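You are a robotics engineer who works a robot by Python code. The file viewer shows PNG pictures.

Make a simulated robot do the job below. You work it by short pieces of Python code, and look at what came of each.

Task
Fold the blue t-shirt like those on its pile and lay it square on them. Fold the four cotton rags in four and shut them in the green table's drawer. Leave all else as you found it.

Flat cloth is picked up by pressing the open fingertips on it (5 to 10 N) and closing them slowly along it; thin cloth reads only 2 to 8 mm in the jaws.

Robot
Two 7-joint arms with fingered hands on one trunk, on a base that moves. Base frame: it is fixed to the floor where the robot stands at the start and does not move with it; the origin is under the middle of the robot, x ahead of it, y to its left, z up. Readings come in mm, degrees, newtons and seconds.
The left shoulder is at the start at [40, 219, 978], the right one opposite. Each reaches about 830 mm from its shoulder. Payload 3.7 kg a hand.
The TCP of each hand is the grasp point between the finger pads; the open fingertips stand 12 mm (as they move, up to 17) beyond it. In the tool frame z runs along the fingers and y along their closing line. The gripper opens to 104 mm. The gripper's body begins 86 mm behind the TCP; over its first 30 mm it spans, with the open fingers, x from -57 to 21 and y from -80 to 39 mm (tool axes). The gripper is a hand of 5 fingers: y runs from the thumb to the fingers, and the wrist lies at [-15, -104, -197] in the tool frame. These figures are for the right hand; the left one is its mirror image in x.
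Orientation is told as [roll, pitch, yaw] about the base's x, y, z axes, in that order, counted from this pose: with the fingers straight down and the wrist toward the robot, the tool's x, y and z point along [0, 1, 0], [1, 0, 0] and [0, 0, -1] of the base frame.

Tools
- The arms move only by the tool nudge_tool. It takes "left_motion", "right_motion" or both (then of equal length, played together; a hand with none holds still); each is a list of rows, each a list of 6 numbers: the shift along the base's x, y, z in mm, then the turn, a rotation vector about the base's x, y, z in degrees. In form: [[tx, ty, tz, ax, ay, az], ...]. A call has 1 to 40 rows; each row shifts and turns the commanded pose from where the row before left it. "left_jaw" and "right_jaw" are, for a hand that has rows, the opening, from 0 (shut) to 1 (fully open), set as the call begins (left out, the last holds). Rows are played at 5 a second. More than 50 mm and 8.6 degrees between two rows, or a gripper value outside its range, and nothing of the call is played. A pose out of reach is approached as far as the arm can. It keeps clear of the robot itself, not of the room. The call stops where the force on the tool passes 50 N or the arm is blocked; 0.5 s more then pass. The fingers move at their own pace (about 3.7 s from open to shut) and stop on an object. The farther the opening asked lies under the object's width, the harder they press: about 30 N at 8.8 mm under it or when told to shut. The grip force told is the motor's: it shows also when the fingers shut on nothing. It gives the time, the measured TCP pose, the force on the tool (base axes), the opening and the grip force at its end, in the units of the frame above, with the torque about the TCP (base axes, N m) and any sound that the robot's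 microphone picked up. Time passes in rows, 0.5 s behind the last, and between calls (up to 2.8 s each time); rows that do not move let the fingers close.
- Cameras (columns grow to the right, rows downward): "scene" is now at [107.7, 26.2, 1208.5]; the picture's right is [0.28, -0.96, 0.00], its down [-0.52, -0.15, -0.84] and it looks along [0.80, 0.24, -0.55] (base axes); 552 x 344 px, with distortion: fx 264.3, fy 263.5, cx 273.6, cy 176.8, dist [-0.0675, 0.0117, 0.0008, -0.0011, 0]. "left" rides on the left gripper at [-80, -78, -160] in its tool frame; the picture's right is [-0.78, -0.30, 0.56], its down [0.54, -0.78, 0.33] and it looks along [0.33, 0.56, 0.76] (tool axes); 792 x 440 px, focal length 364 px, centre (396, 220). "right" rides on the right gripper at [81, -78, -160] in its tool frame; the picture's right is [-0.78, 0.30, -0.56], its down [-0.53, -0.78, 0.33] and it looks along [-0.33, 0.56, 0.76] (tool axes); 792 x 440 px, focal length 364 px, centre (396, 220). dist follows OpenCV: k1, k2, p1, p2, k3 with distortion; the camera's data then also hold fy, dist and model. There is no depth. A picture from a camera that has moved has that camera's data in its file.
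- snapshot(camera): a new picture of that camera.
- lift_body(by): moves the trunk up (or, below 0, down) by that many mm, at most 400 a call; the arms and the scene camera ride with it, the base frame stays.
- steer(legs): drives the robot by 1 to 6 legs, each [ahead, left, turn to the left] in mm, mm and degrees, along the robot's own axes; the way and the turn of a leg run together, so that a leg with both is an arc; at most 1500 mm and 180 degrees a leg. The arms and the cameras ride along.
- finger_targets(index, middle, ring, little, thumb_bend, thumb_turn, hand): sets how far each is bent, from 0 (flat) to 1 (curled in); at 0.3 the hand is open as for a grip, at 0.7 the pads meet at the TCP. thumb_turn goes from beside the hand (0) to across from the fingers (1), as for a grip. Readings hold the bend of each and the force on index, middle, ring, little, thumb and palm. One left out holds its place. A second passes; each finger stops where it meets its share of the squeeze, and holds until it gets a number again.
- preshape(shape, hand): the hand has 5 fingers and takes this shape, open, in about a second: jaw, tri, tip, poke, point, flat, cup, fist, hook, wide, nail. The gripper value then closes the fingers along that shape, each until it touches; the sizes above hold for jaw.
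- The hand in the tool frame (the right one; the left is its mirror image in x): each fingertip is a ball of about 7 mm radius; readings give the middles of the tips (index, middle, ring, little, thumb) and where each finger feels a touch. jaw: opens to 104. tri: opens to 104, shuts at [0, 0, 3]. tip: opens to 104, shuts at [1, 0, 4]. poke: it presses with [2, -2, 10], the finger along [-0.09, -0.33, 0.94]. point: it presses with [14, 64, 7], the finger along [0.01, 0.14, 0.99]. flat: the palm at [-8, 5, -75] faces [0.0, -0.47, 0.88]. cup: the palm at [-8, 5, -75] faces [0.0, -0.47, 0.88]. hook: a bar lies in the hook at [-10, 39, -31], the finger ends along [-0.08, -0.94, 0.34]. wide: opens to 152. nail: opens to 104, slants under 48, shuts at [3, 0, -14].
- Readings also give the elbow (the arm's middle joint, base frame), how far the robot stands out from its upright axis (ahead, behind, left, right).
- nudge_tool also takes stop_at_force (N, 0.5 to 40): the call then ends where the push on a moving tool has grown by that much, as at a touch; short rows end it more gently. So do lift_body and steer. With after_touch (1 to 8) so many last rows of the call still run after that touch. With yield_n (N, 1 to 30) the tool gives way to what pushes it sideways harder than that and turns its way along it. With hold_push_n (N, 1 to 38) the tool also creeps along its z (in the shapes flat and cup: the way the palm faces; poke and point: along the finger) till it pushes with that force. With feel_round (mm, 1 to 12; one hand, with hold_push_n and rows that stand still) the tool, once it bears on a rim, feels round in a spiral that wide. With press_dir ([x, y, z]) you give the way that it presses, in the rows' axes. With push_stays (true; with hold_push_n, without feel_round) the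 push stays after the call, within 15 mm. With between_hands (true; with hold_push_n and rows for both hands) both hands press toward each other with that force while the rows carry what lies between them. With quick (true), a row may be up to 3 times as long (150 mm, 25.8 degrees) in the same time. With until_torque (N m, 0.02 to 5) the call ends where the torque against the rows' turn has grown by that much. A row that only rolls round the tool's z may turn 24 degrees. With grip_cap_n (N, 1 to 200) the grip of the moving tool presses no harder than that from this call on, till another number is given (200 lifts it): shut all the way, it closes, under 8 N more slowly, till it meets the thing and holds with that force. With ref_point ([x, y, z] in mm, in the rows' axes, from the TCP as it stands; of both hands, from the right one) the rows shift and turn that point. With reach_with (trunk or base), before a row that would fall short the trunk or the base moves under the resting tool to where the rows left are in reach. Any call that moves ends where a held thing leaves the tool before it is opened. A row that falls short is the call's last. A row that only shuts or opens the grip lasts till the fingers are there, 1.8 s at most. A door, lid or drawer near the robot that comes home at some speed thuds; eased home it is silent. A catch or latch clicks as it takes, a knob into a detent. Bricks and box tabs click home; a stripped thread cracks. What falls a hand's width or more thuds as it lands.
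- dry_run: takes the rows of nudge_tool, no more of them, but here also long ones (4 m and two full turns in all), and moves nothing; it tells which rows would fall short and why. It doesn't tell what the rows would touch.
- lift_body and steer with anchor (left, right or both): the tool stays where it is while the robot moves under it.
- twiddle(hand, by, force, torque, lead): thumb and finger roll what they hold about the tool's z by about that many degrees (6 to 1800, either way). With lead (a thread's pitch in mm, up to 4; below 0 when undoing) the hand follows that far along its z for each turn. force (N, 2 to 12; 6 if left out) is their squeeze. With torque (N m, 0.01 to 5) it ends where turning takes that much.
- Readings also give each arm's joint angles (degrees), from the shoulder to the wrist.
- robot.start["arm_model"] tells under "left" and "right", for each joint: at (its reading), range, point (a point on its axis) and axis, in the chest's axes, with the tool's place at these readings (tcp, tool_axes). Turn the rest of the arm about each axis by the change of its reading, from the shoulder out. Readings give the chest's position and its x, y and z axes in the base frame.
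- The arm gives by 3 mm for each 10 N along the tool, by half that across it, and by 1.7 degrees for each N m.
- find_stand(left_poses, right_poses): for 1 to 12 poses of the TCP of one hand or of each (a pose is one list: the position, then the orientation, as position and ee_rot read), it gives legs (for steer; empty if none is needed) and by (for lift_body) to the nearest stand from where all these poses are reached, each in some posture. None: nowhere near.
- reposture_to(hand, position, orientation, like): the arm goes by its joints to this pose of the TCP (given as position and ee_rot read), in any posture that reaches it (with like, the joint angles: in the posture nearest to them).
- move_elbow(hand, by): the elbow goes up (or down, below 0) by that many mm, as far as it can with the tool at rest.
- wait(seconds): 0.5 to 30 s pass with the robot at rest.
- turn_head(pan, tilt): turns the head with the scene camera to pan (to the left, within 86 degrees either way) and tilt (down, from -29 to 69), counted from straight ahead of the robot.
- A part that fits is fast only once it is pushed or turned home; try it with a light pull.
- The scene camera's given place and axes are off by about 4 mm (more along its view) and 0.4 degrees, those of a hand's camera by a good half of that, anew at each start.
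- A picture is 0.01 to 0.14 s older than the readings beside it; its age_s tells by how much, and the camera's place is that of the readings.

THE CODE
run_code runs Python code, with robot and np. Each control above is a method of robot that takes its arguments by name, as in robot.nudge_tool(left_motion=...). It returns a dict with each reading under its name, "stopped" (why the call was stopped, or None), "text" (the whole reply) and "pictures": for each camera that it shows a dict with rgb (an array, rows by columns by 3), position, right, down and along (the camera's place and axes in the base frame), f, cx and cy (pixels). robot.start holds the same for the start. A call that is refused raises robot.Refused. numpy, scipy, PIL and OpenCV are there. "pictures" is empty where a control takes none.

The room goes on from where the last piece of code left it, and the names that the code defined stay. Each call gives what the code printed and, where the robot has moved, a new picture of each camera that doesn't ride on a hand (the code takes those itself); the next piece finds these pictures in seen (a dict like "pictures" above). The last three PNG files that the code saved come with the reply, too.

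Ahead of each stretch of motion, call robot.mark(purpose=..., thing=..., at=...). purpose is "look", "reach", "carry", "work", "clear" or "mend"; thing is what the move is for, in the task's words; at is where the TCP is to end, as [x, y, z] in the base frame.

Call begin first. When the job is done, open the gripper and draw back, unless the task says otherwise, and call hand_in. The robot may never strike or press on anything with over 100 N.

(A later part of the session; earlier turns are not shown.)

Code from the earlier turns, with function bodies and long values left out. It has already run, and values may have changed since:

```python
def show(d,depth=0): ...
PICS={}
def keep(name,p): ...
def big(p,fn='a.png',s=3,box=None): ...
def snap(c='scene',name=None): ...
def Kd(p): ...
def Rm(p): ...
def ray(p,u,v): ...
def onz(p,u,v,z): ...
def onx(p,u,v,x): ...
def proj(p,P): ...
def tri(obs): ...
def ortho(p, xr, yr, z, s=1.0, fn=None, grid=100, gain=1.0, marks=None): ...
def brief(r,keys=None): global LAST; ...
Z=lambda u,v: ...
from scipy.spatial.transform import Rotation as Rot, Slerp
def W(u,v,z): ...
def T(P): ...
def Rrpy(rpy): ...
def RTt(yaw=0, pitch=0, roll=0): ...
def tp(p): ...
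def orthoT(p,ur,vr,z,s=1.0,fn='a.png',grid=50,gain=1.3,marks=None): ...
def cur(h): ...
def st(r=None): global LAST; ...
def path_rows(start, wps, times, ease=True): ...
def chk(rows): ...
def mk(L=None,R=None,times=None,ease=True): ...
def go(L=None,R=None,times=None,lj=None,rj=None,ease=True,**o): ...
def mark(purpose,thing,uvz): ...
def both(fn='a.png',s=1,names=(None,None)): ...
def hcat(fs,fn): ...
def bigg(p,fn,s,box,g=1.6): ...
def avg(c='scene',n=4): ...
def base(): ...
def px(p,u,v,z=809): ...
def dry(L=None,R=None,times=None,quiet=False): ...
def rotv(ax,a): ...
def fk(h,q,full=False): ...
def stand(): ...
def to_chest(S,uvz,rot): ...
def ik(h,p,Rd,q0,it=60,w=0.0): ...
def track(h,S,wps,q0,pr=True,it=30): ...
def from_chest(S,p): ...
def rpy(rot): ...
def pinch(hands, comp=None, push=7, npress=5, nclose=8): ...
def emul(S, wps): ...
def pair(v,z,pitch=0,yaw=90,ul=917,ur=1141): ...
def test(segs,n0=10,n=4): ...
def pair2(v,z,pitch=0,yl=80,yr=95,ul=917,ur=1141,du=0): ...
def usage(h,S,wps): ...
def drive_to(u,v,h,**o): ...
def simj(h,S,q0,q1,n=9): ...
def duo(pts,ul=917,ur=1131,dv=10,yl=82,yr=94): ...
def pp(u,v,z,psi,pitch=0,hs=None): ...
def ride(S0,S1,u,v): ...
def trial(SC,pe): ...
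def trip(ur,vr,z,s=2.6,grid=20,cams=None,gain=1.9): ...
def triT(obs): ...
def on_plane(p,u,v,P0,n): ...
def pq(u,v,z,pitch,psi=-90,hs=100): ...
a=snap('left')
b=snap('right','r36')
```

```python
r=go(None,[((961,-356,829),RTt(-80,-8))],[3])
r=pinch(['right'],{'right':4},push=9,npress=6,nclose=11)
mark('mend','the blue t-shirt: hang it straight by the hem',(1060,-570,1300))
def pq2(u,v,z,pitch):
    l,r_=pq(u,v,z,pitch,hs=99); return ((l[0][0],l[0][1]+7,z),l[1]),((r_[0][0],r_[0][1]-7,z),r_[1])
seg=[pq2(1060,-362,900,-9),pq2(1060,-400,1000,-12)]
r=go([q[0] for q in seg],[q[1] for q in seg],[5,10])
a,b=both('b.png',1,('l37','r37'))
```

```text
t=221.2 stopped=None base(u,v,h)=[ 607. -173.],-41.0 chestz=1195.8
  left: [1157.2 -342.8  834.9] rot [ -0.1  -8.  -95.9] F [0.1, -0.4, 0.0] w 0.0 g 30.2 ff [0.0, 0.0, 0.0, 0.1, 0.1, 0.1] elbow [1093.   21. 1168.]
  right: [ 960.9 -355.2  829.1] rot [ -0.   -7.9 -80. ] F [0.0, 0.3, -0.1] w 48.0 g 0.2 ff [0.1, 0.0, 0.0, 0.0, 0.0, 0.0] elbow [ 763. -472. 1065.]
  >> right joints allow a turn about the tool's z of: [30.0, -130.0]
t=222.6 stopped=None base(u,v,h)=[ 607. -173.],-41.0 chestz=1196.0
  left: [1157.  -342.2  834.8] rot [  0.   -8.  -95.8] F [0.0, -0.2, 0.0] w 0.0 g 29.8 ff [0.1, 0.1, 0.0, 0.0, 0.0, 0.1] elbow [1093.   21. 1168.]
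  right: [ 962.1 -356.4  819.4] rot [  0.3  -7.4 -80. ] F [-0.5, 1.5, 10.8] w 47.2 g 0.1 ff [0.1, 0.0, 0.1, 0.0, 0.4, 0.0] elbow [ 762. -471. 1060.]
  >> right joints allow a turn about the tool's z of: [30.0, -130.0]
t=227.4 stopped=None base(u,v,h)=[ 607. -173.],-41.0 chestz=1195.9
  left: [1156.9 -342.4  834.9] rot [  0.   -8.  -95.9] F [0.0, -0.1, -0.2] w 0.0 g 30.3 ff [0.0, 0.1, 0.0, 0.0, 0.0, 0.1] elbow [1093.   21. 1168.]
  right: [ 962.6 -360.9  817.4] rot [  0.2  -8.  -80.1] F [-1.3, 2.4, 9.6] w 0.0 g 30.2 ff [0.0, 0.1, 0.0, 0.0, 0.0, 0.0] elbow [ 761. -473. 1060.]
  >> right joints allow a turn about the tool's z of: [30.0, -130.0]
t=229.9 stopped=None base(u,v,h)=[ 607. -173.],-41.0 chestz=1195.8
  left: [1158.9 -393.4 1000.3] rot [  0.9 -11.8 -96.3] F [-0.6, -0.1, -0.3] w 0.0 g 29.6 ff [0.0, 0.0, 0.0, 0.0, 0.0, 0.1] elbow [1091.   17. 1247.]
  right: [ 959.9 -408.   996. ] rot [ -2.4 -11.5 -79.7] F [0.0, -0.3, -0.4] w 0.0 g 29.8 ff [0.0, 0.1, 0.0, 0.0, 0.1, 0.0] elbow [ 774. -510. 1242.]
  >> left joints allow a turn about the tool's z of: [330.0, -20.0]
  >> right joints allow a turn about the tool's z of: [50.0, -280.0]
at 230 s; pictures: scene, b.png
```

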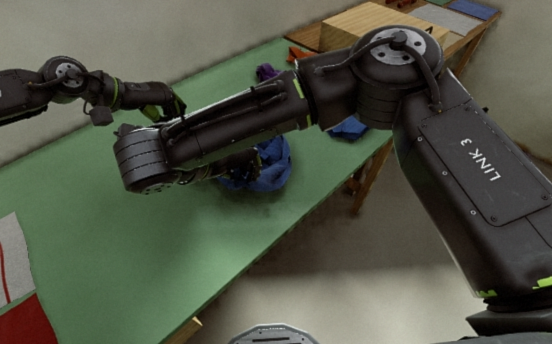

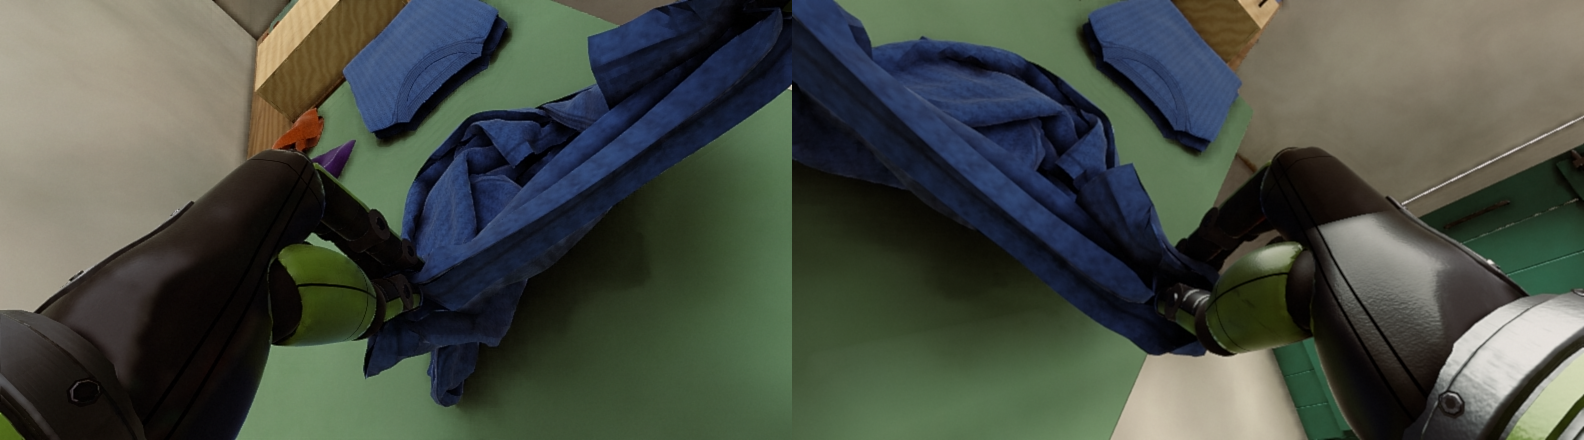

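```python
seg=[pq2(1062,-500,1170,-22),pq2(1064,-570,1300,-35)]
L=[q[0] for q in seg];R=[q[1] for q in seg]; times=[7,13]
d=dry(L,R,times)
if 'every row is in reach' in d['text']:
    r=go(L,R,times)
    r=drive_to(607,-315,-41); print(r['text'][-200:])
    seg=[pq2(1066,-735,1470,-58)]
    L=[q[0] for q in seg];R=[q[1] for q in seg]; times=[9]
    d=dry(L,R,times)
    if 'every row is in reach' in d['text']: r=go(L,R,times)
    p=avg(n=2); bigg(p,'a.png',3,(0,0,552,344),1.8)
```

```text
{'left_motion': (29.7, 2.2), 'right_motion': (30.5, 2.2)} every row is in reach
t=233.7 stopped=None base(u,v,h)=[ 607. -173.],-41.0 chestz=1195.3
  left: [1163.3 -563.1 1299.6] rot [  4.2 -34.9 -97.1] F [-0.6, 0.0, -0.4] w 0.0 g 30.4 ff [0.0, 0.0, 0.0, 0.1, 0.0, 0.1] elbow [1064. -110. 1319.]
  right: [ 966.2 -577.3 1300.1] rot [ -6.9 -34.5 -78.1] F [-0.1, 0.0, -1.5] w 0.0 g 30.2 ff [0.0, 0.0, 0.0, 0.0, 0.0, 0.0] elbow [ 659. -489. 1438.]
  >> left joints allow a turn about the tool's z of: [20.0, -20.0]
  >> right joints allow a turn about the tool's z of: [40.0, -160.0]
leg [  93.  -107.1    0. ]
t=235.7 stopped=None base(u,v,h)=[ 603. -313.],-40.9 chestz=1195.4
  left: [1162.1 -706.5 1299. ] rot [  4.3 -35.  -97.4] F [-0.4, 0.2, -0.5] w 0.0 g 30.3 ff [0.0, 0.0, 0.0, 0.0, 0.0, 0.0] elbow [1064. -252. 1318.]
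  right: [ 964.7 -720.2 1299.8] rot [ -6.9 -34.4 -78.2] F [0.1, 0.0, -1.4] w 0.0 g 30.0 ff [0.0, 0.0, 0.0, 0.1, 0.0, 0.1] elbow [ 657. -630. 1438.]

stands out: [720.0, 320.0, 420.0, 280.0]
chest position: [632.3, -272.0, 1195.4]
chest axes: [[0.801, -0.5986, -0.004], [0.5986, 0.8011, -0.0001], [0.0033, -0.0023, 1.0]]
head pan, tilt: [-2.9, 52.1]
{'left_motion': (23.9, 3.2), 'right_motion': (23.8, 3.2)} every row is in reach
t=238.8 stopped=None base(u,v,h)=[ 603. -313.],-40.9 chestz=1195.5
  left: [1164.8 -727.1 1469.8] rot [   9.1  -57.6 -100.8] F [-0.4, 0.0, -0.9] w 0.0 g 29.9 ff [0.0, 0.0, 0.0, 0.0, 0.1, 0.0] elbow [1034. -302. 1342.]
  right: [ 966.5 -741.1 1470.1] rot [-15.3 -56.8 -71.8] F [-0.7, -0.1, -2.2] w 0.0 g 30.5 ff [0.0, 0.0, 0.0, 0.0, 0.0, 0.1] elbow [ 654. -612. 1450.]
  >> left joints allow a turn about the tool's z of: [0.0, -30.0]
  >> right joints allow a turn about the tool's z of: [30.0, -120.0]
at 239 s; pictures: scene, a.png
```

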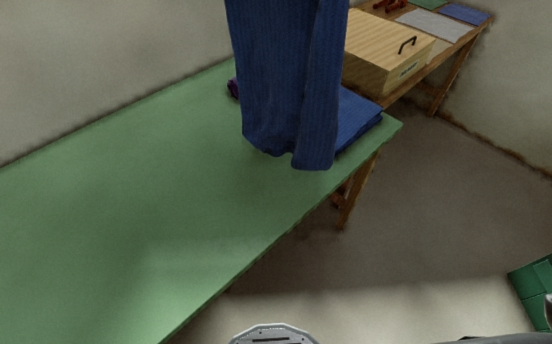

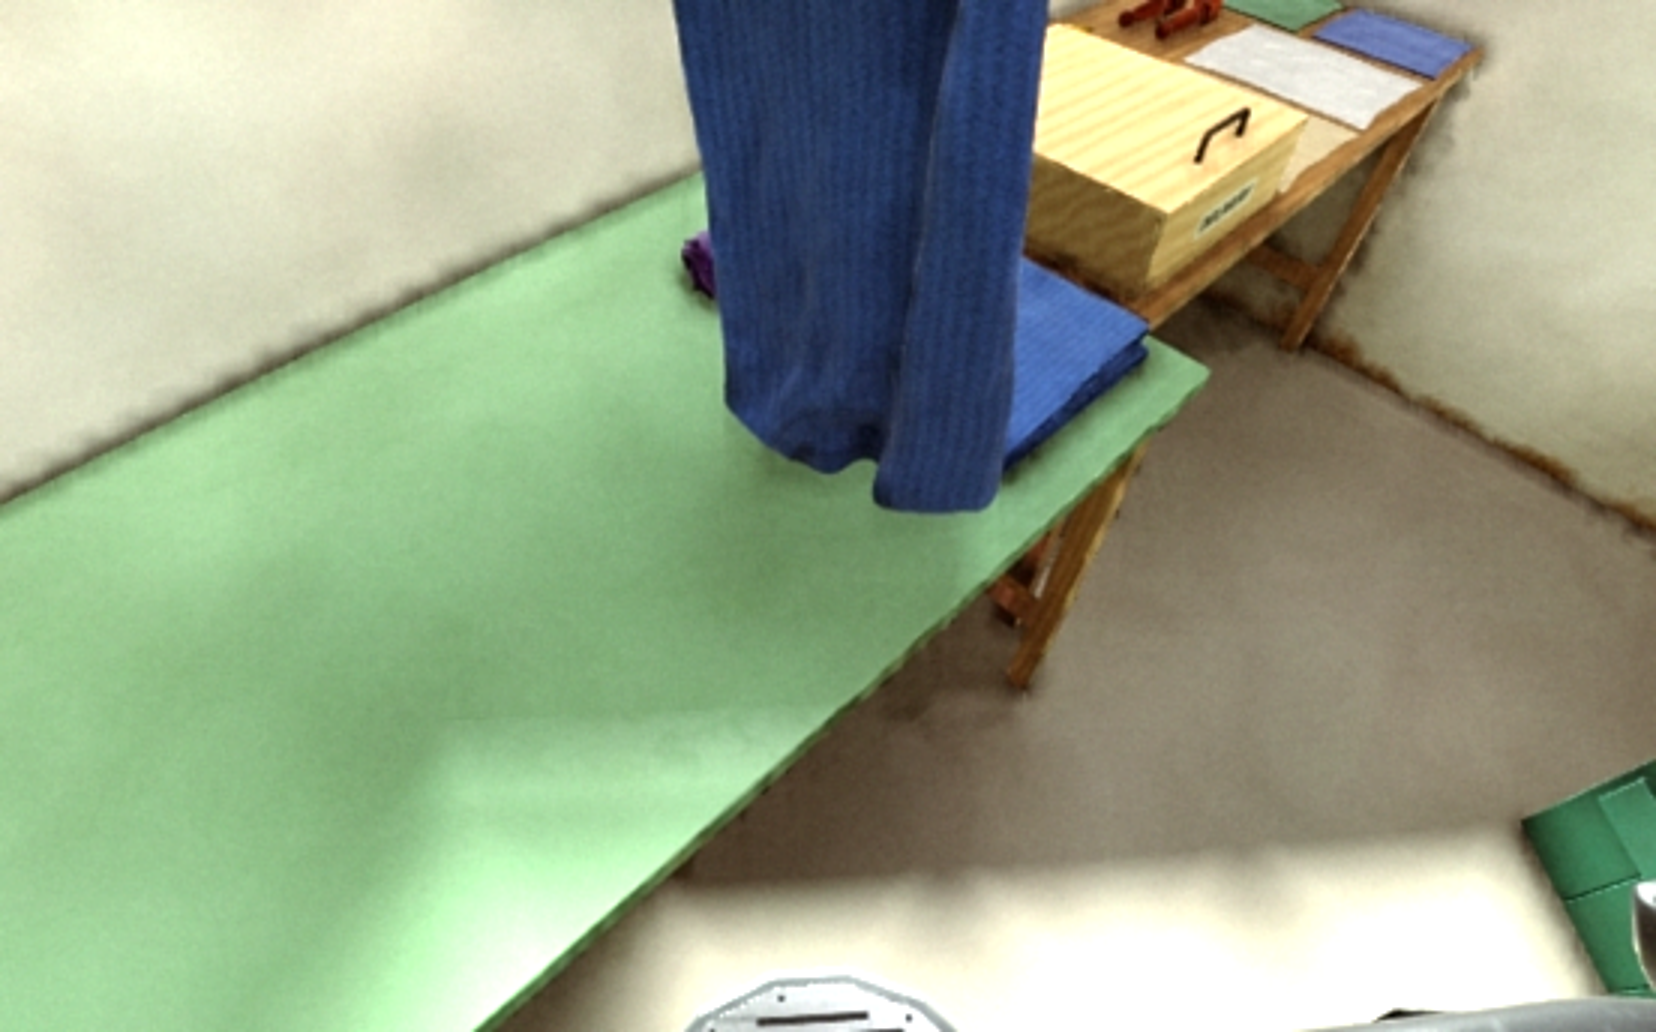

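```python
p=avg(n=6)
for uv in [(242,135),(262,150),(277,157),(292,167),(330,168),(226,0),(348,5)]:
    print(uv,on_plane(p,*uv,(1066,-735,1000),np.array([0,1.,0])))
bigg(p,'a.png',7,(210,0,370,180),2.4)
a,b=both('b.png',1,('l38','r38'))
```

```text
(242, 135) [1191. -735.  823.]
(262, 150) [1097. -735.  826.]
(277, 157) [1033. -735.  845.]
(292, 167) [ 976. -735.  851.]
(330, 168) [ 865. -735.  944.]
(226, 0) [1189. -735. 1206.]
(348, 5) [ 900. -735. 1267.]
at 243 s; pictures: a.png, b.png
```

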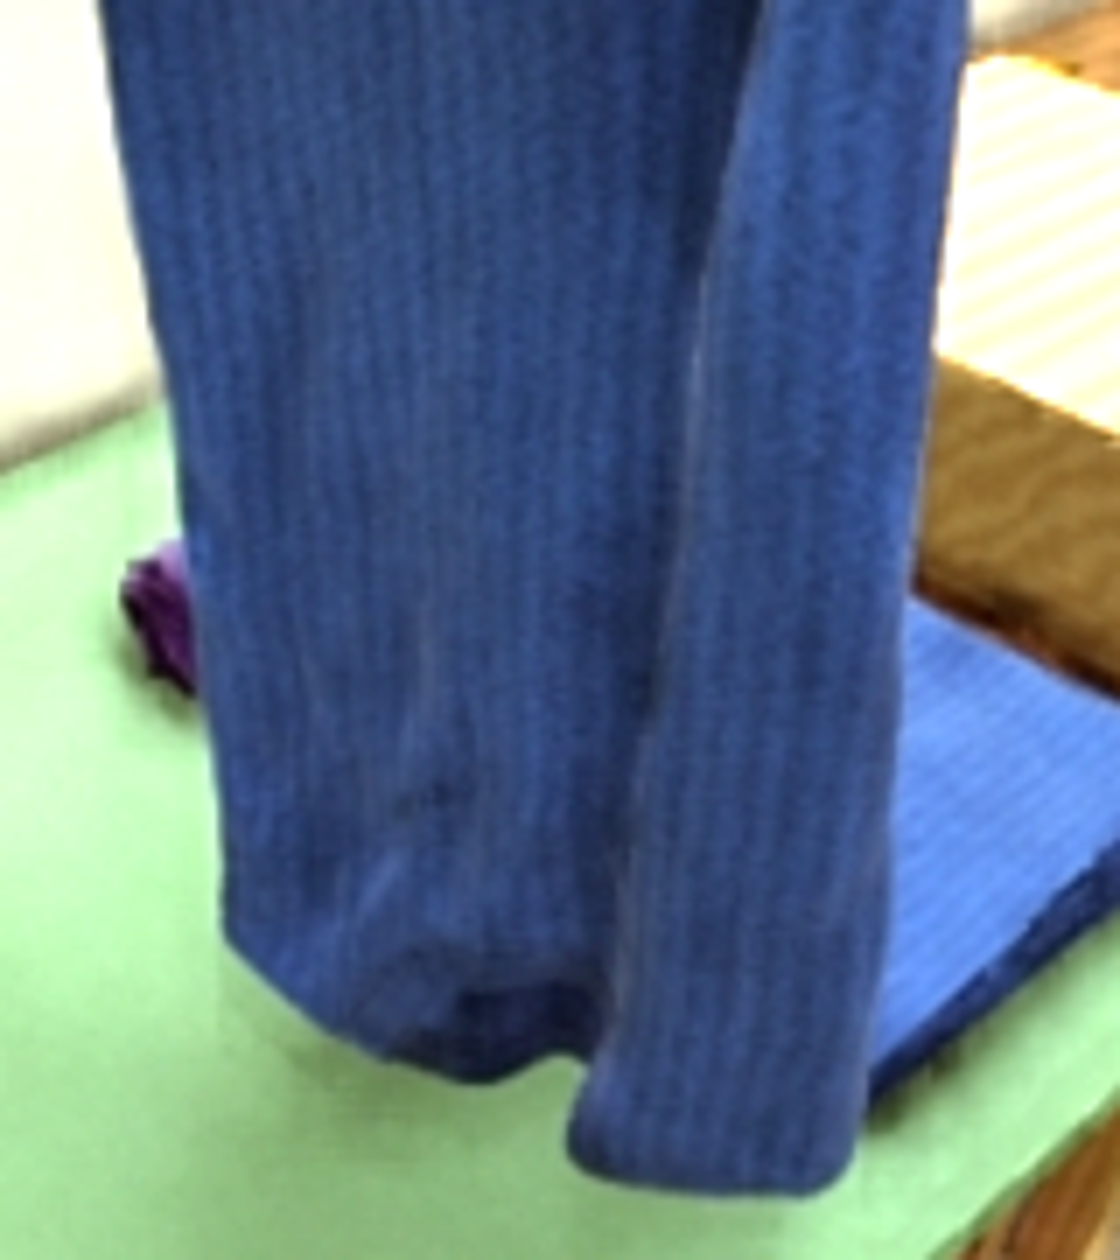

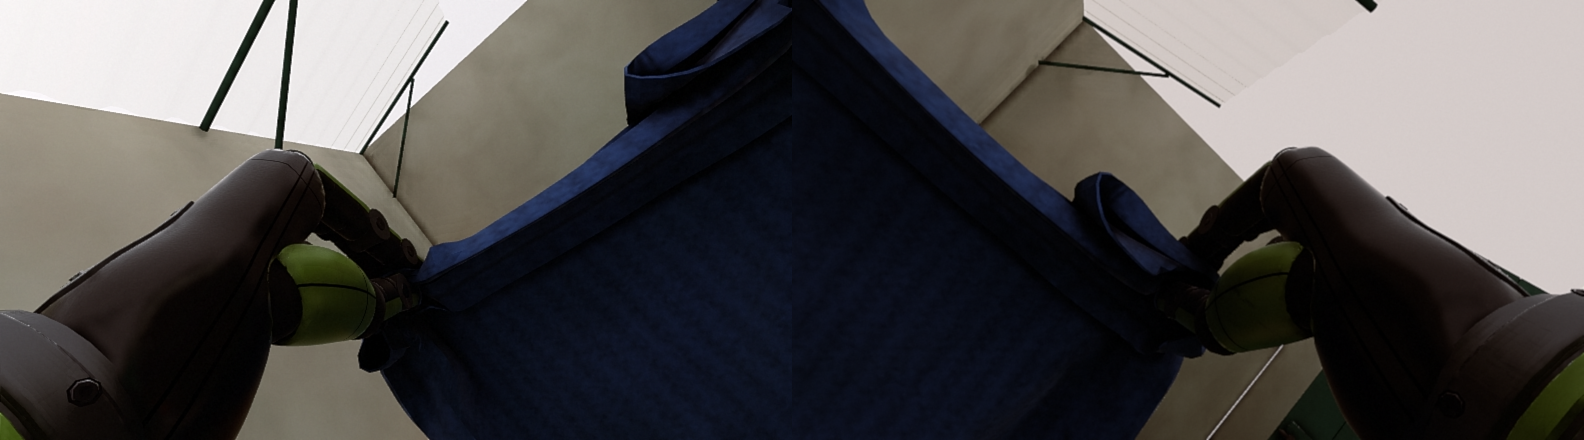

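```python
mark('mend','the blue t-shirt: lay it out flat again',(1066,-100,840))
def pq2(u,v,z,pitch,hs=103):
    l,r_=pq(u,v,z,pitch,hs=hs); return ((l[0][0],l[0][1]+7,z),l[1]),((r_[0][0],r_[0][1]-7,z),r_[1])
seg=[pq2(1066,-722,1440,-55),pq2(1068,-640,1380,-47),pq2(1070,-545,1295,-36),pq2(1072,-485,1205,-24)]
L=[q[0] for q in seg];R=[q[1] for q in seg]; times=[2,7,13,18]
d=dry(L,R,times)
if 'every row is in reach' in d['text']:
    r=go(L,R,times)
    p0,h0=base(); r=drive_to(p0[0]-5,p0[1]+135,h0)
    p=avg(n=2); bigg(p,'a.png',3,(0,0,552,344),1.8)
```

```text
{'left_motion': (22.2, 2.4), 'right_motion': (22.3, 2.4)} right hand would fall short: row 12, 13, 14, 15, 16, 17, 18 (row 12: the arm would meet the robot's body; short by 12.0 mm and 1.0 degrees; no clear posture reaches the last pose from here; it does with the base 71.0 mm ahead and 71.0 to the left; it does with the tool turned by [13.0, -7.0, 3.0] degrees about the base axes; with reach_with the robot looks for a place from which the rows are in reach)
at 243 s; pictures: scene
```

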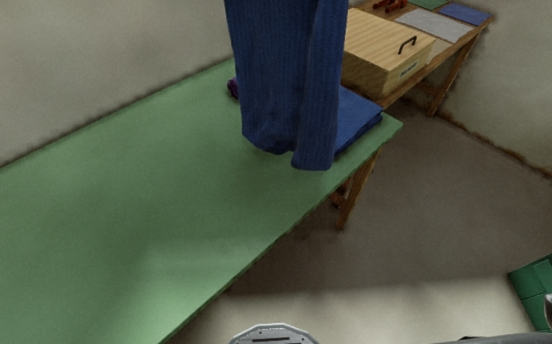

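```python
zc=stand()[3]
S1=(598,-150,-41,zc); S2=(575,45,-41,zc)
seg1=[pq2(1066,-722,1440,-55),pq2(1068,-660,1370,-42),pq2(1070,-612,1290,-28)]
seg2=[pq2(1068,-440,1230,-22),pq2(1070,-395,1150,-16)]
seg3=[pq2(1070,-395,1150,-16),pq2(1072,-270,1020,-10),pq2(1072,-165,910,-4),pq2(1072,-115,842,0)]
L=[q[0] for q in seg1]+emul(S1,[q[0] for q in seg2])+emul(S2,[q[0] for q in seg3]); R=[q[1] for q in seg1]+emul(S1,[q[1] for q in seg2])+emul(S2,[q[1] for q in seg3])
d=dry(L,R,[2,6,10,13,17,23,29,35,39])
```

```text
{'left_motion': (47.3, 3.5), 'right_motion': (47.3, 3.5)} left hand would fall short: row 22, 23 (row 22: the arm is stretched; short by 7.0 mm and 0.0 degrees; another posture of the arm reaches the last pose; with reach_with the robot looks for a place from which the rows are in reach)
at 246 s; pictures: scene
```

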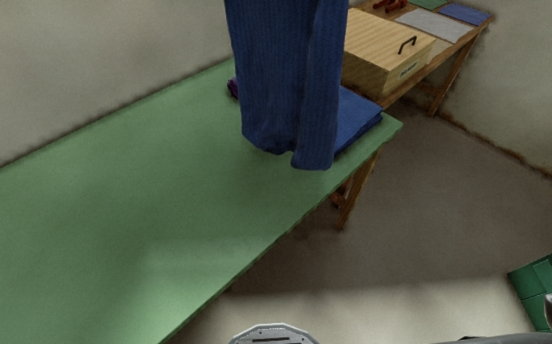

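```python
def run(seg,times,**o):
    L=[q[0] for q in seg];R=[q[1] for q in seg]
    d=dry(L,R,times)
    assert 'every row is in reach' in d['text']
    return go(L,R,times,**o)
r=run(seg1,[2,7,11])
r=drive_to(598,-152,-41)
r=run(seg2,[4,8])
r=drive_to(587,22,-41,anchor='both')
p=avg(n=2); bigg(p,'a.png',3,(0,0,552,344),1.8)
```

```text
{'left_motion': (25.1, 3.5), 'right_motion': (25.1, 3.5)} every row is in reach
t=251.9 stopped=None base(u,v,h)=[ 603. -313.],-40.9 chestz=1195.8
  left: [1171.3 -604.3 1289.2] rot [  3.5 -28.1 -97. ] F [-0.5, -0.2, -0.7] w 0.0 g 29.4 ff [0.0, 0.0, 0.0, 0.1, 0.1, 0.0] elbow [1072. -169. 1324.]
  right: [ 966.6 -619.3 1290.2] rot [ -5.7 -27.6 -78.5] F [0.7, 0.6, -1.7] w 0.0 g 29.7 ff [0.0, 0.1, 0.0, 0.0, 0.0, 0.0] elbow [ 690. -605. 1426.]
  >> left joints allow a turn about the tool's z of: [40.0, -20.0]
  >> right joints allow a turn about the tool's z of: [20.0, -170.0]
leg [-1.093e+02  1.181e+02 -1.000e-01]
t=254.0 stopped=None base(u,v,h)=[ 604. -154.],-41.1 chestz=1195.8
  left: [1167.8 -444.3 1290. ] rot [  3.3 -27.8 -97.1] F [-0.4, -0.2, -0.7] w 0.0 g 30.3 ff [0.0, 0.0, 0.0, 0.1, 0.0, 0.0] elbow [1069.  -12. 1325.]
  right: [ 963.1 -457.8 1290.4] rot [ -5.3 -27.6 -78.8] F [0.7, -0.2, -0.7] w 0.0 g 30.2 ff [0.0, 0.1, 0.1, 0.1, 0.0, 0.0] elbow [ 685. -445. 1426.]
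{'left_motion': (26.5, 1.5), 'right_motion': (26.5, 1.5)} every row is in reach
t=256.9 stopped=None base(u,v,h)=[ 604. -154.],-41.1 chestz=1195.7
  left: [1174.5 -387.6 1150.9] rot [  2.  -16.1 -96.1] F [-0.5, -0.1, -0.8] w 0.0 g 30.5 ff [0.0, 0.0, 0.1, 0.0, 0.0, 0.0] elbow [1078.   34. 1288.]
  right: [ 967.2 -402.5 1149.9] rot [ -2.9 -15.5 -79.7] F [1.0, 0.5, -0.6] w 0.0 g 29.9 ff [0.0, 0.1, 0.0, 0.0, 0.0, 0.1] elbow [ 731. -461. 1369.]
  >> left joints allow a turn about the tool's z of: [70.0, -20.0]
  >> right joints allow a turn about the tool's z of: [20.0, -210.0]
leg [-1.286e+02  1.216e+02  1.000e-01]
t=261.6 stopped=None base(u,v,h)=[585.  20.],-40.9 chestz=1196.1
  left: [1173.9 -388.7 1151.1] rot [  1.7 -15.9 -95.9] F [-1.1, -0.6, -0.4] w 0.0 g 29.6 ff [0.1, 0.0, 0.0, 0.1, 0.0, 0.0] elbow [1023.   -0. 1271.]
  right: [ 965.9 -403.3 1150.1] rot [ -2.7 -15.7 -79.4] F [0.6, 0.6, -0.1] w 0.0 g 30.1 ff [0.1, 0.0, 0.1, 0.0, 0.0, 0.1] elbow [ 663. -369. 1357.]
at 262 s; pictures: scene, a.png
```

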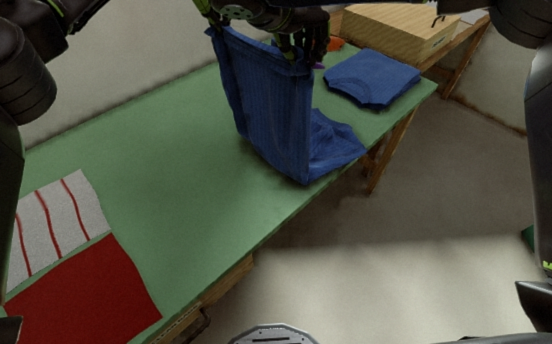

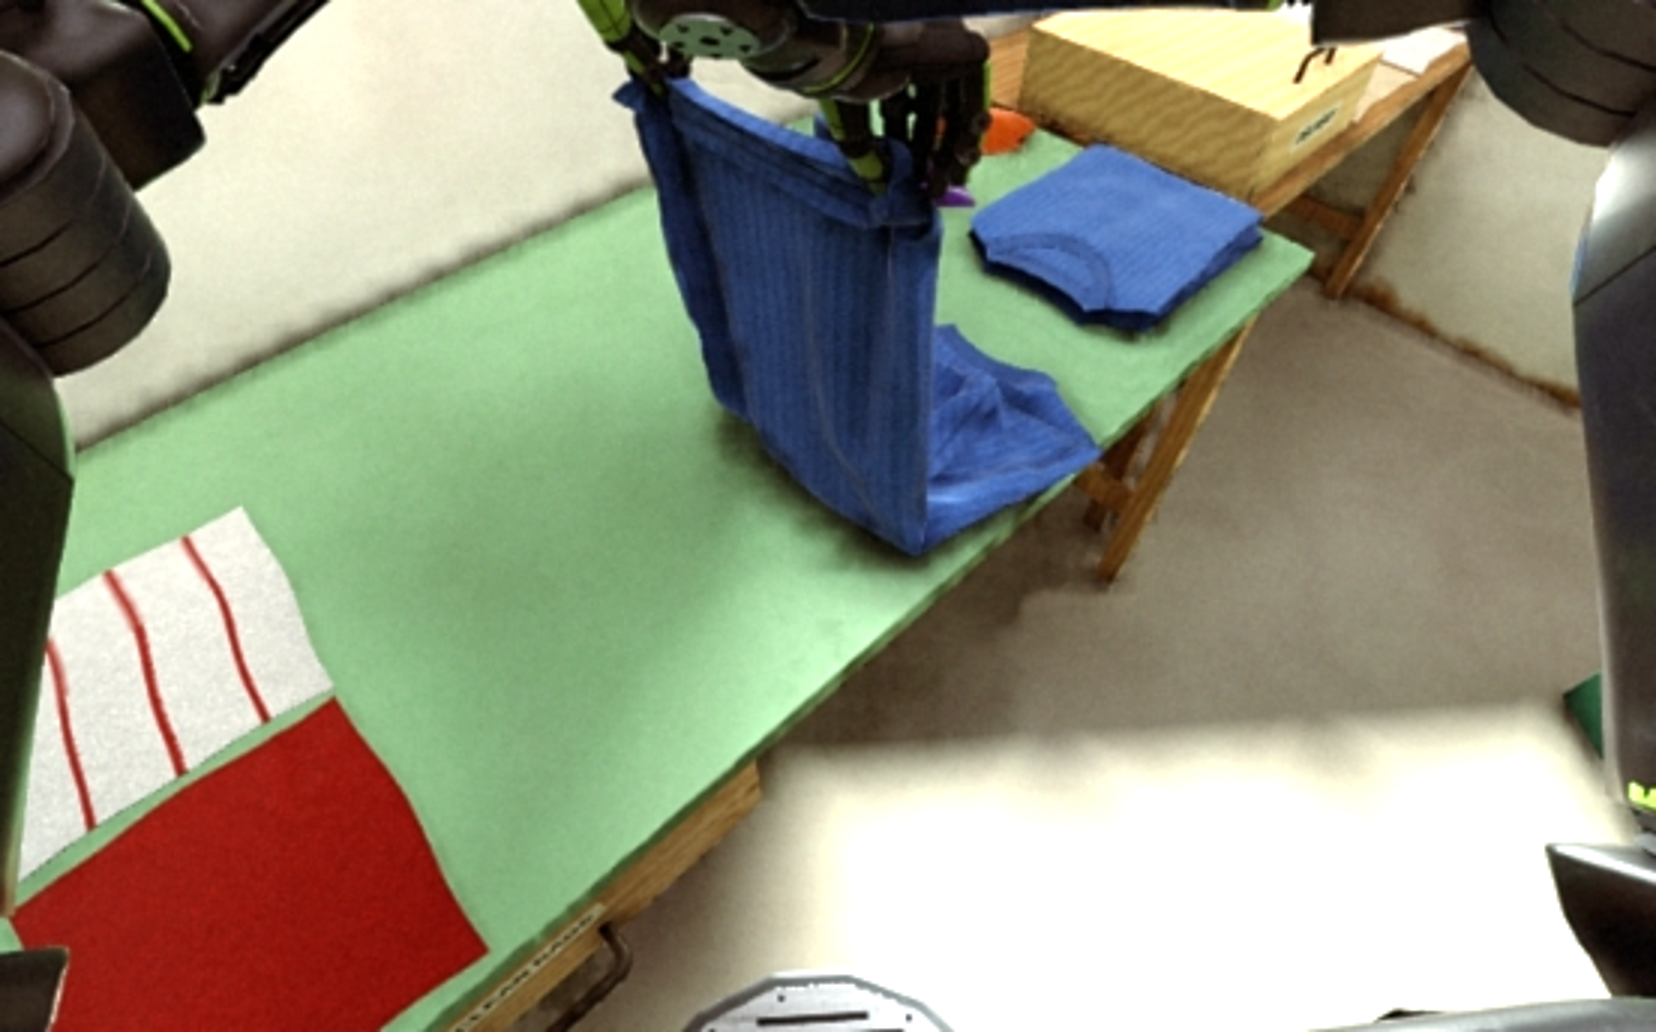

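```python
orthoT(p,(800,1400),(-900,150),808,1.5,'b.png',gain=1.7)
for uv in [(317,108),(350,126),(367,152),(306,184),(240,135),(80,168),(162,316),(111,231)]: print(uv,px(p,*uv,808))
```

```text
(317, 108) [1107.1 -691.7  808. ]
(350, 126) [ 967.9 -699.   808. ]
(367, 152) [ 860. -639.  808.]
(306, 184) [ 908.6 -411.   808. ]
(240, 135) [1187.8 -403.6  808. ]
(80, 168) [1415.1   32.8  808. ]
(162, 316) [885.9  51.2 808. ]
(111, 231) [1145.5   47.7  808. ]
at 262 s; pictures: b.png
```

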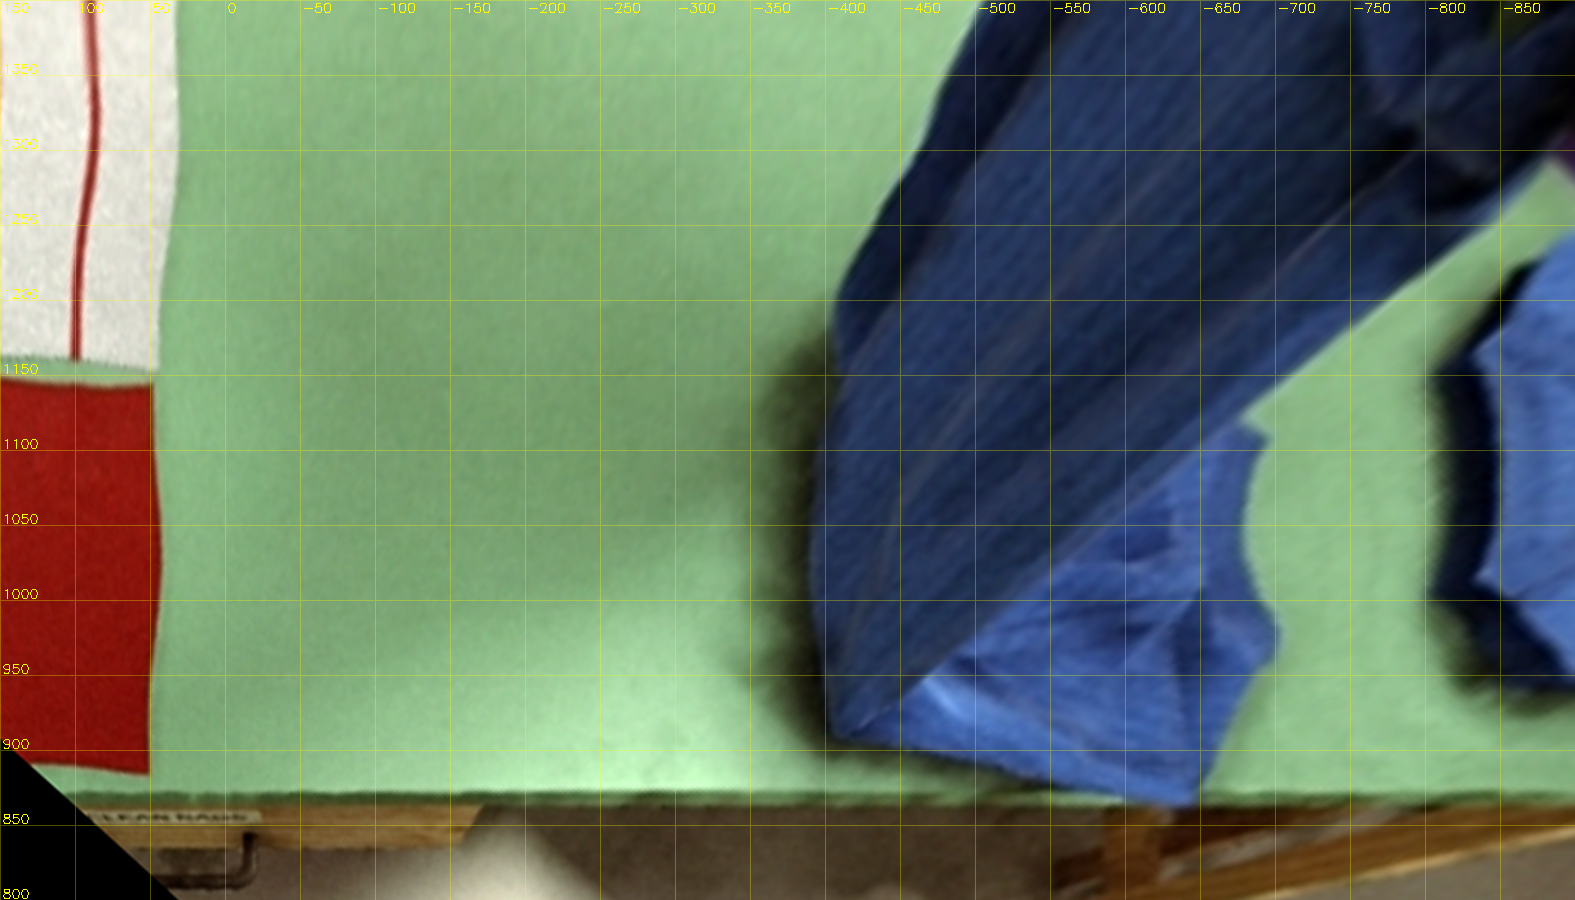

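```python
segA=[pq2(1062,-280,1040,-10),pq2(1052,-170,935,-4)]
L=[q[0] for q in segA+[pq2(1046,-95,870,0),pq2(1045,-62,836,0)]];R=[q[1] for q in segA+[pq2(1046,-95,870,0),pq2(1045,-62,836,0)]]
d=dry(L,R,[7,14,19,22])
if 'every row is in reach' in d['text']:
    r=go(L,R,[7,14,19,22])
    a,b=both('a.png',1,('l39','r39'))
    p=avg(n=2); orthoT(p,(800,1400),(-900,150),812,1.5,'b.png',gain=1.7)
```

```text
{'left_motion': (23.5, 0.9), 'right_motion': (23.4, 0.9)} right hand would fall short: row 21, 22 (row 21: the arm would meet the robot's body; short by 10.0 mm and 0.0 degrees; no clear posture reaches the last pose from here; it does with the base 71.0 mm ahead and 71.0 to the left; it does with the tool turned by [15.0, 4.0, 0.0] degrees about the base axes; with reach_with the robot looks for a place from which the rows are in reach)
at 265 s; pictures: scene
```

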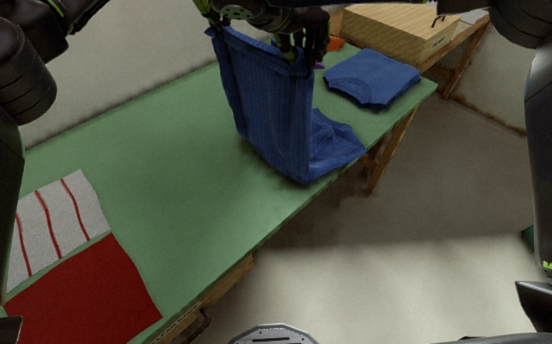

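```python
seg=[pq2(1062,-280,1040,-8),pq2(1052,-170,935,2),pq2(1047,-95,872,10),pq2(1046,-62,838,14)]
L=[q[0] for q in seg];R=[q[1] for q in seg]
d=dry(L,R,[7,14,19,22])
if 'every row is in reach' in d['text']:
    r=go(L,R,[7,14,19,22])
    a,b=both('a.png',1,('l39','r39'))
    p=avg(n=2); orthoT(p,(800,1400),(-900,150),812,1.5,'b.png',gain=1.7)
```

```text
{'left_motion': (23.5, 1.6), 'right_motion': (23.4, 1.6)} every row is in reach
t=273.4 stopped=None base(u,v,h)=[585.  20.],-40.9 chestz=1196.9
  left: [1148.   -54.   837.5] rot [ -1.6  13.8 -96. ] F [-0.3, -0.6, -0.3] w 0.0 g 30.1 ff [0.0, 0.0, 0.0, 0.0, 0.0, 0.0] elbow [1070.  227. 1208.]
  right: [943.8 -68.1 838.6] rot [  2.6  13.8 -79.9] F [0.5, -0.1, 0.2] w 0.0 g 29.9 ff [0.1, 0.1, 0.0, 0.0, 0.1, 0.0] elbow [ 750. -266. 1075.]
  >> left joints allow a turn about the tool's z of: [330.0, -10.0]
  >> right joints allow a turn about the tool's z of: [20.0, -190.0]
at 274 s; pictures: scene, a.png, b.png
```

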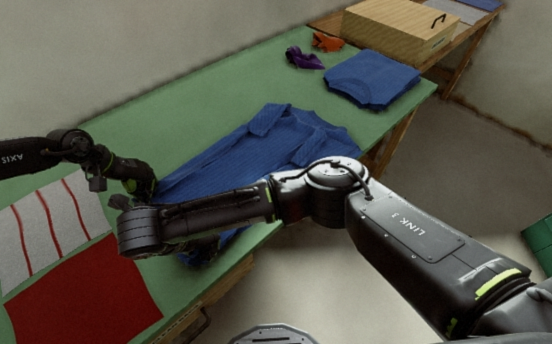

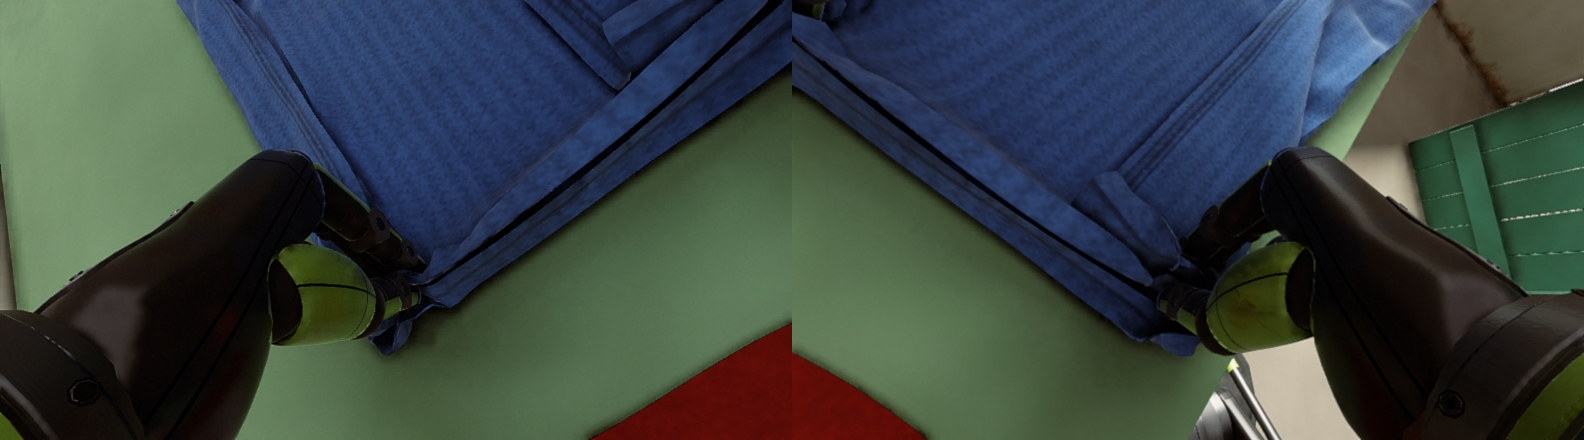

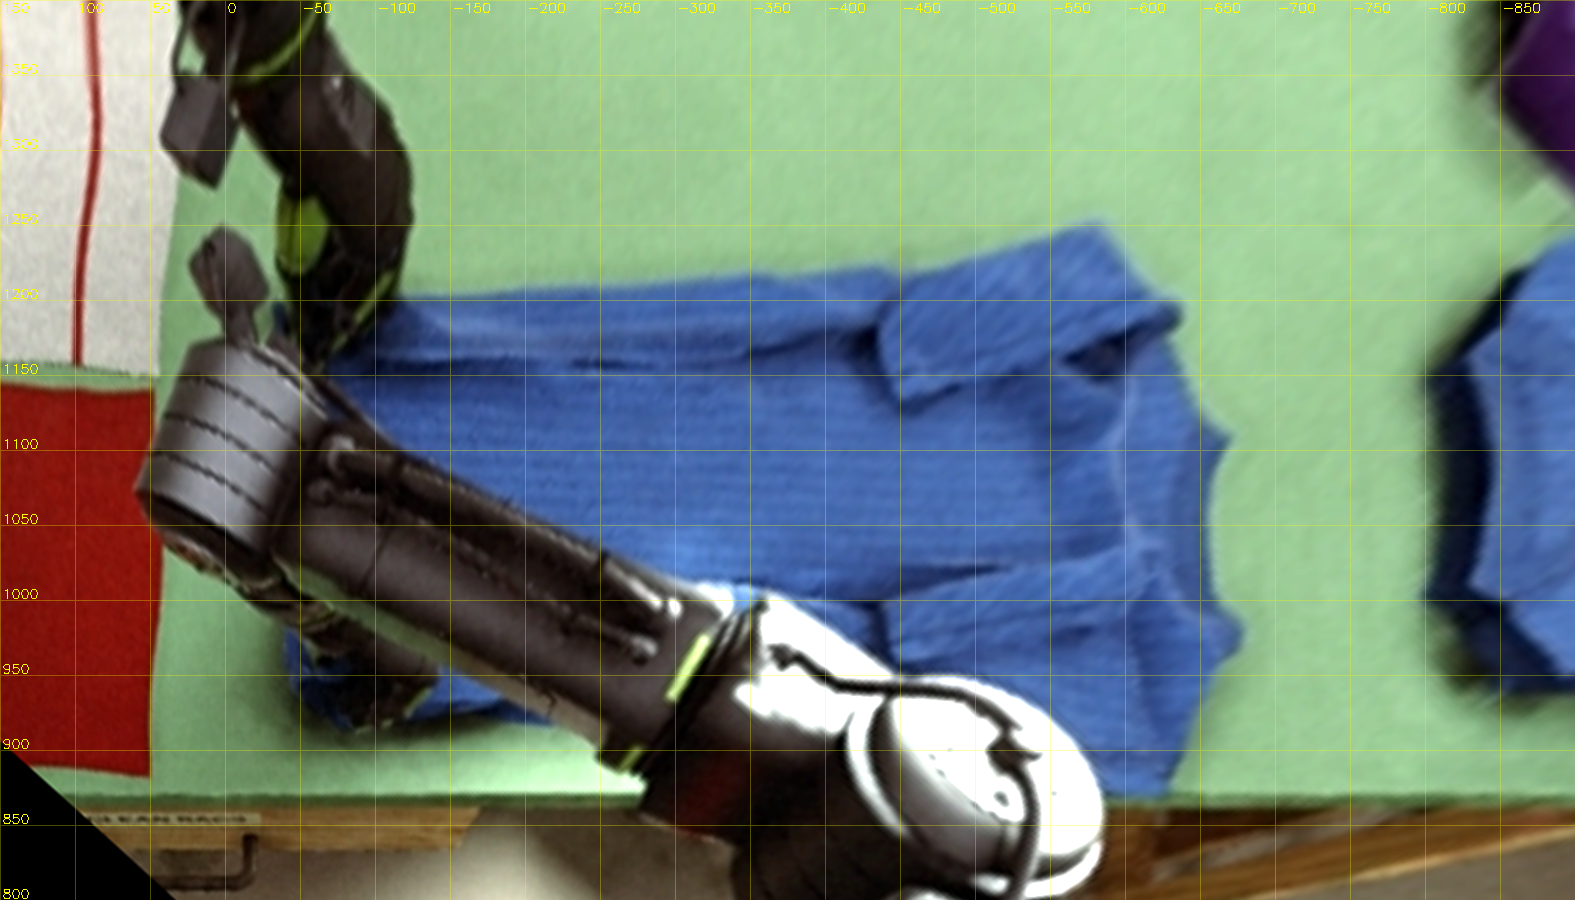

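```python
def rel(x,y,z,yaw=0,pitch=0,S=None):
    S=S or stand(); d=Rot.from_euler('z',S[2],degrees=True).apply([x,y,0])
    return ((S[0]+d[0],S[1]+d[1],z),RTt(S[2]+yaw,pitch))
print(LAST['left_joint angles'],LAST['right_joint angles'])
mark('clear','the blue t-shirt: hem',(1046,-40,950))
L=[((1148,-53,834),RTt(-96,14)),((1148,-34,840),RTt(-96,16)),((1150,-32,885),RTt(-92,12)),rel(470,260,980)]
R=[((944,-67,835),RTt(-80,15)),((944,-52,841),RTt(-80,18)),((945,-70,890),RTt(-74,12)),rel(470,-230,980)]
times=[2,7,11,22]
d=dry(L,R,times)
if 'every row is in reach' in d['text']:
    r=go(L,R,times,lj=0.3,rj=0.3); print(r['left_joint angles'],r['right_joint angles'])
    mark('mend','the blue t-shirt: sleeves',(1070,-480,980))
    r=drive_to(600,-420,0)
    a,b=both('a.png',1,('l40','r40'))
    p=avg(n=4); PICS['s17']=p; orthoT(p,(820,1320),(-800,50),815,1.9,'b.png',gain=1.7)
```

```text
[96.8, 55.8, -127.5, 88.5, -67.5, 38.9, 143.9] [66.2, -16.6, -96.9, 83.4, 50.6, -104.2, 140.3]
{'left_motion': (14.2, 4.8), 'right_motion': (61.5, 3.2)} left hand would fall short: row 21, 22 (row 21: joint 5, 6, 7 at its end (1 is at the shoulder); short by 5.0 mm and 2.0 degrees; another posture of the arm reaches the last pose; with reach_with the robot looks for a place from which the rows are in reach)
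at 274 s; pictures: scene
```

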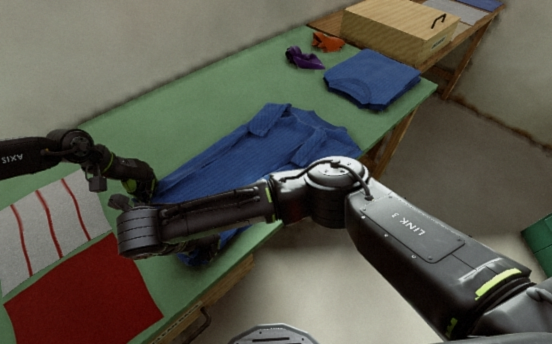

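```python
L=[((1148,-53,834),RTt(-96,14)),((1148,-34,840),RTt(-96,16)),((1150,-32,885),RTt(-92,12)),((1130,-40,990),RTt(-80,4))]
times=[2,7,11,25]
d=dry(L,R,times)
if 'every row is in reach' in d['text']:
    r=go(L,R,times,lj=0.3,rj=0.3); print(r['left_joint angles'],r['right_joint angles'])
    tl=rel(480,240,980)
    qL=track('left',stand(),[tl],[57,35,-71,114,30,-87,70])[0][0]
    simj('left',stand(),np.array(LAST['left_joint angles']),qL)
```

```text
{'left_motion': (14.2, 1.4), 'right_motion': (48.8, 2.5)} every row is in reach
t=279.4 stopped=None base(u,v,h)=[585.  20.],-40.9 chestz=1199.8
  left: [1129.6  -41.1  990.3] rot [ -0.1   4.3 -80.1] F [0.4, 0.2, -0.2] w 30.4 g 0.0 ff [0.0, 0.0, 0.0, 0.1, 0.1, 0.0] elbow [1029.  324. 1237.]
  right: [ 793.6 -461.2  980. ] rot [ -0.1   0.  -40.8] F [-0.2, -0.1, -0.2] w 31.2 g 0.1 ff [0.1, 0.0, 0.1, 0.0, 0.0, 0.0] elbow [ 423. -485. 1205.]
  >> left joints allow a turn about the tool's z of: [350.0, 0.0]
  >> right joints allow a turn about the tool's z of: [120.0, -220.0]
[116.2, 74.1, -121.6, 109.6, -81.2, 49.2, 172.1] [92.6, 61.6, -97.6, 122.7, 53.7, -68.8, 69.1]
l [1107. -113.  980.] [ 67.  61. -68. 120.  51. -77.  58.] err 0 0 elbow [199. 487. -58.]
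[1129.  -42.  993.] [-0.06  0.05 -1.  ] cam [1037.   10. 1158.] elbow [1030.  323. 1237.] wrist [1128.   49. 1197.]
[1091. -119. 1034.] [ 0.12 -0.24 -0.96] cam [1019.   -3. 1174.] elbow [1036.  313. 1232.] wrist [1117.   33. 1196.]
[1075. -177. 1088.] [ 0.29 -0.47 -0.83] cam [1007.  -23. 1186.] elbow [1042.  303. 1224.] wrist [1105.   18. 1194.]
[1087. -213. 1136.] [ 0.46 -0.58 -0.67] cam [1000.  -48. 1196.] elbow [1047.  293. 1215.] wrist [1093.    4. 1191.]
[1118. -226. 1158.] [ 0.61 -0.54 -0.58] cam [1001.  -76. 1205.] elbow [1052.  284. 1204.] wrist [1081.   -8. 1188.]
[1152. -221. 1145.] [ 0.67 -0.41 -0.62] cam [1008. -103. 1205.] elbow [1055.  276. 1190.] wrist [1069.  -17. 1185.]
[1170. -199. 1098.] [ 0.6  -0.25 -0.76] cam [1016. -123. 1192.] elbow [1057.  268. 1176.] wrist [1057.  -25. 1183.]
[1155. -163. 1035.] [ 0.36 -0.11 -0.93] cam [1014. -131. 1167.] elbow [1057.  262. 1159.] wrist [1047.  -30. 1180.]
[1107. -113.  980.] [-0.  0. -1.] cam [ 995. -123. 1140.] elbow [1056.  258. 1142.] wrist [1038.  -33. 1177.]
at 279 s; pictures: scene
```

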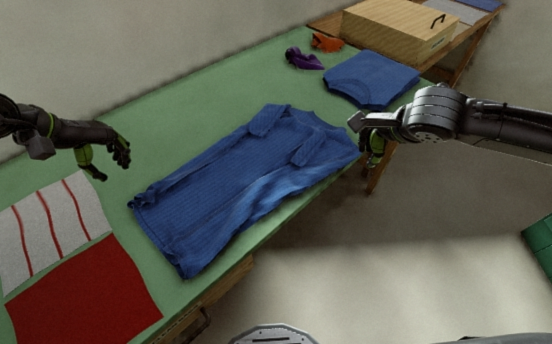

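```python
mark('mend','the blue t-shirt: sleeves',(1070,-200,980))
r=robot.reposture_to(hand='left',position=[float(x) for x in W(*tl[0])],orientation=rpy(tl[1]),like=[float(x) for x in qL]); st(r); print(r['left_joint angles'])
r=drive_to(610,-420,0)
a,b=both('a.png',1,('l40','r40'))
p=avg(n=4); PICS['s17']=p; orthoT(p,(820,1320),(-800,50),815,1.9,'b.png',gain=1.7)
```

```text
t=283.3 stopped=None base(u,v,h)=[585.  20.],-40.9 chestz=1196.5
  left: [1107.1 -113.6  980. ] rot [  0.1   0.  -41. ] F [0.5, 0.2, -0.2] w 30.4 g 0.0 ff [0.0, 0.0, 0.0, 0.1, 0.0, 0.0] elbow [1055.  257. 1135.]
  right: [ 793.9 -460.5  979.7] rot [ -0.1   0.  -40.8] F [0.0, -0.1, -0.1] w 31.2 g 0.1 ff [0.1, 0.0, 0.0, 0.1, 0.0, 0.1] elbow [ 424. -485. 1206.]
[66.0, 60.4, -64.9, 120.4, 50.9, -78.5, 57.2]
leg [ 181.4 -412.6   40.9]
t=286.6 stopped=None base(u,v,h)=[ 618. -404.],1.3 chestz=1196.4
  left: [1093.4 -156.   980.2] rot [ 0.1 -0.1  1.2] F [-0.2, 0.1, -0.5] w 30.4 g 0.1 ff [0.0, 0.0, 0.0, 0.0, 0.0, 0.0] elbow [ 805.   84. 1135.]
  right: [1095.3 -623.6  979.7] rot [-0.1  0.   1.5] F [-0.1, 0.2, 0.0] w 31.2 g 0.0 ff [0.0, 0.0, 0.0, 0.0, 0.0, 0.0] elbow [ 837. -891. 1206.]
at 287 s; pictures: scene, a.png, b.png
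```

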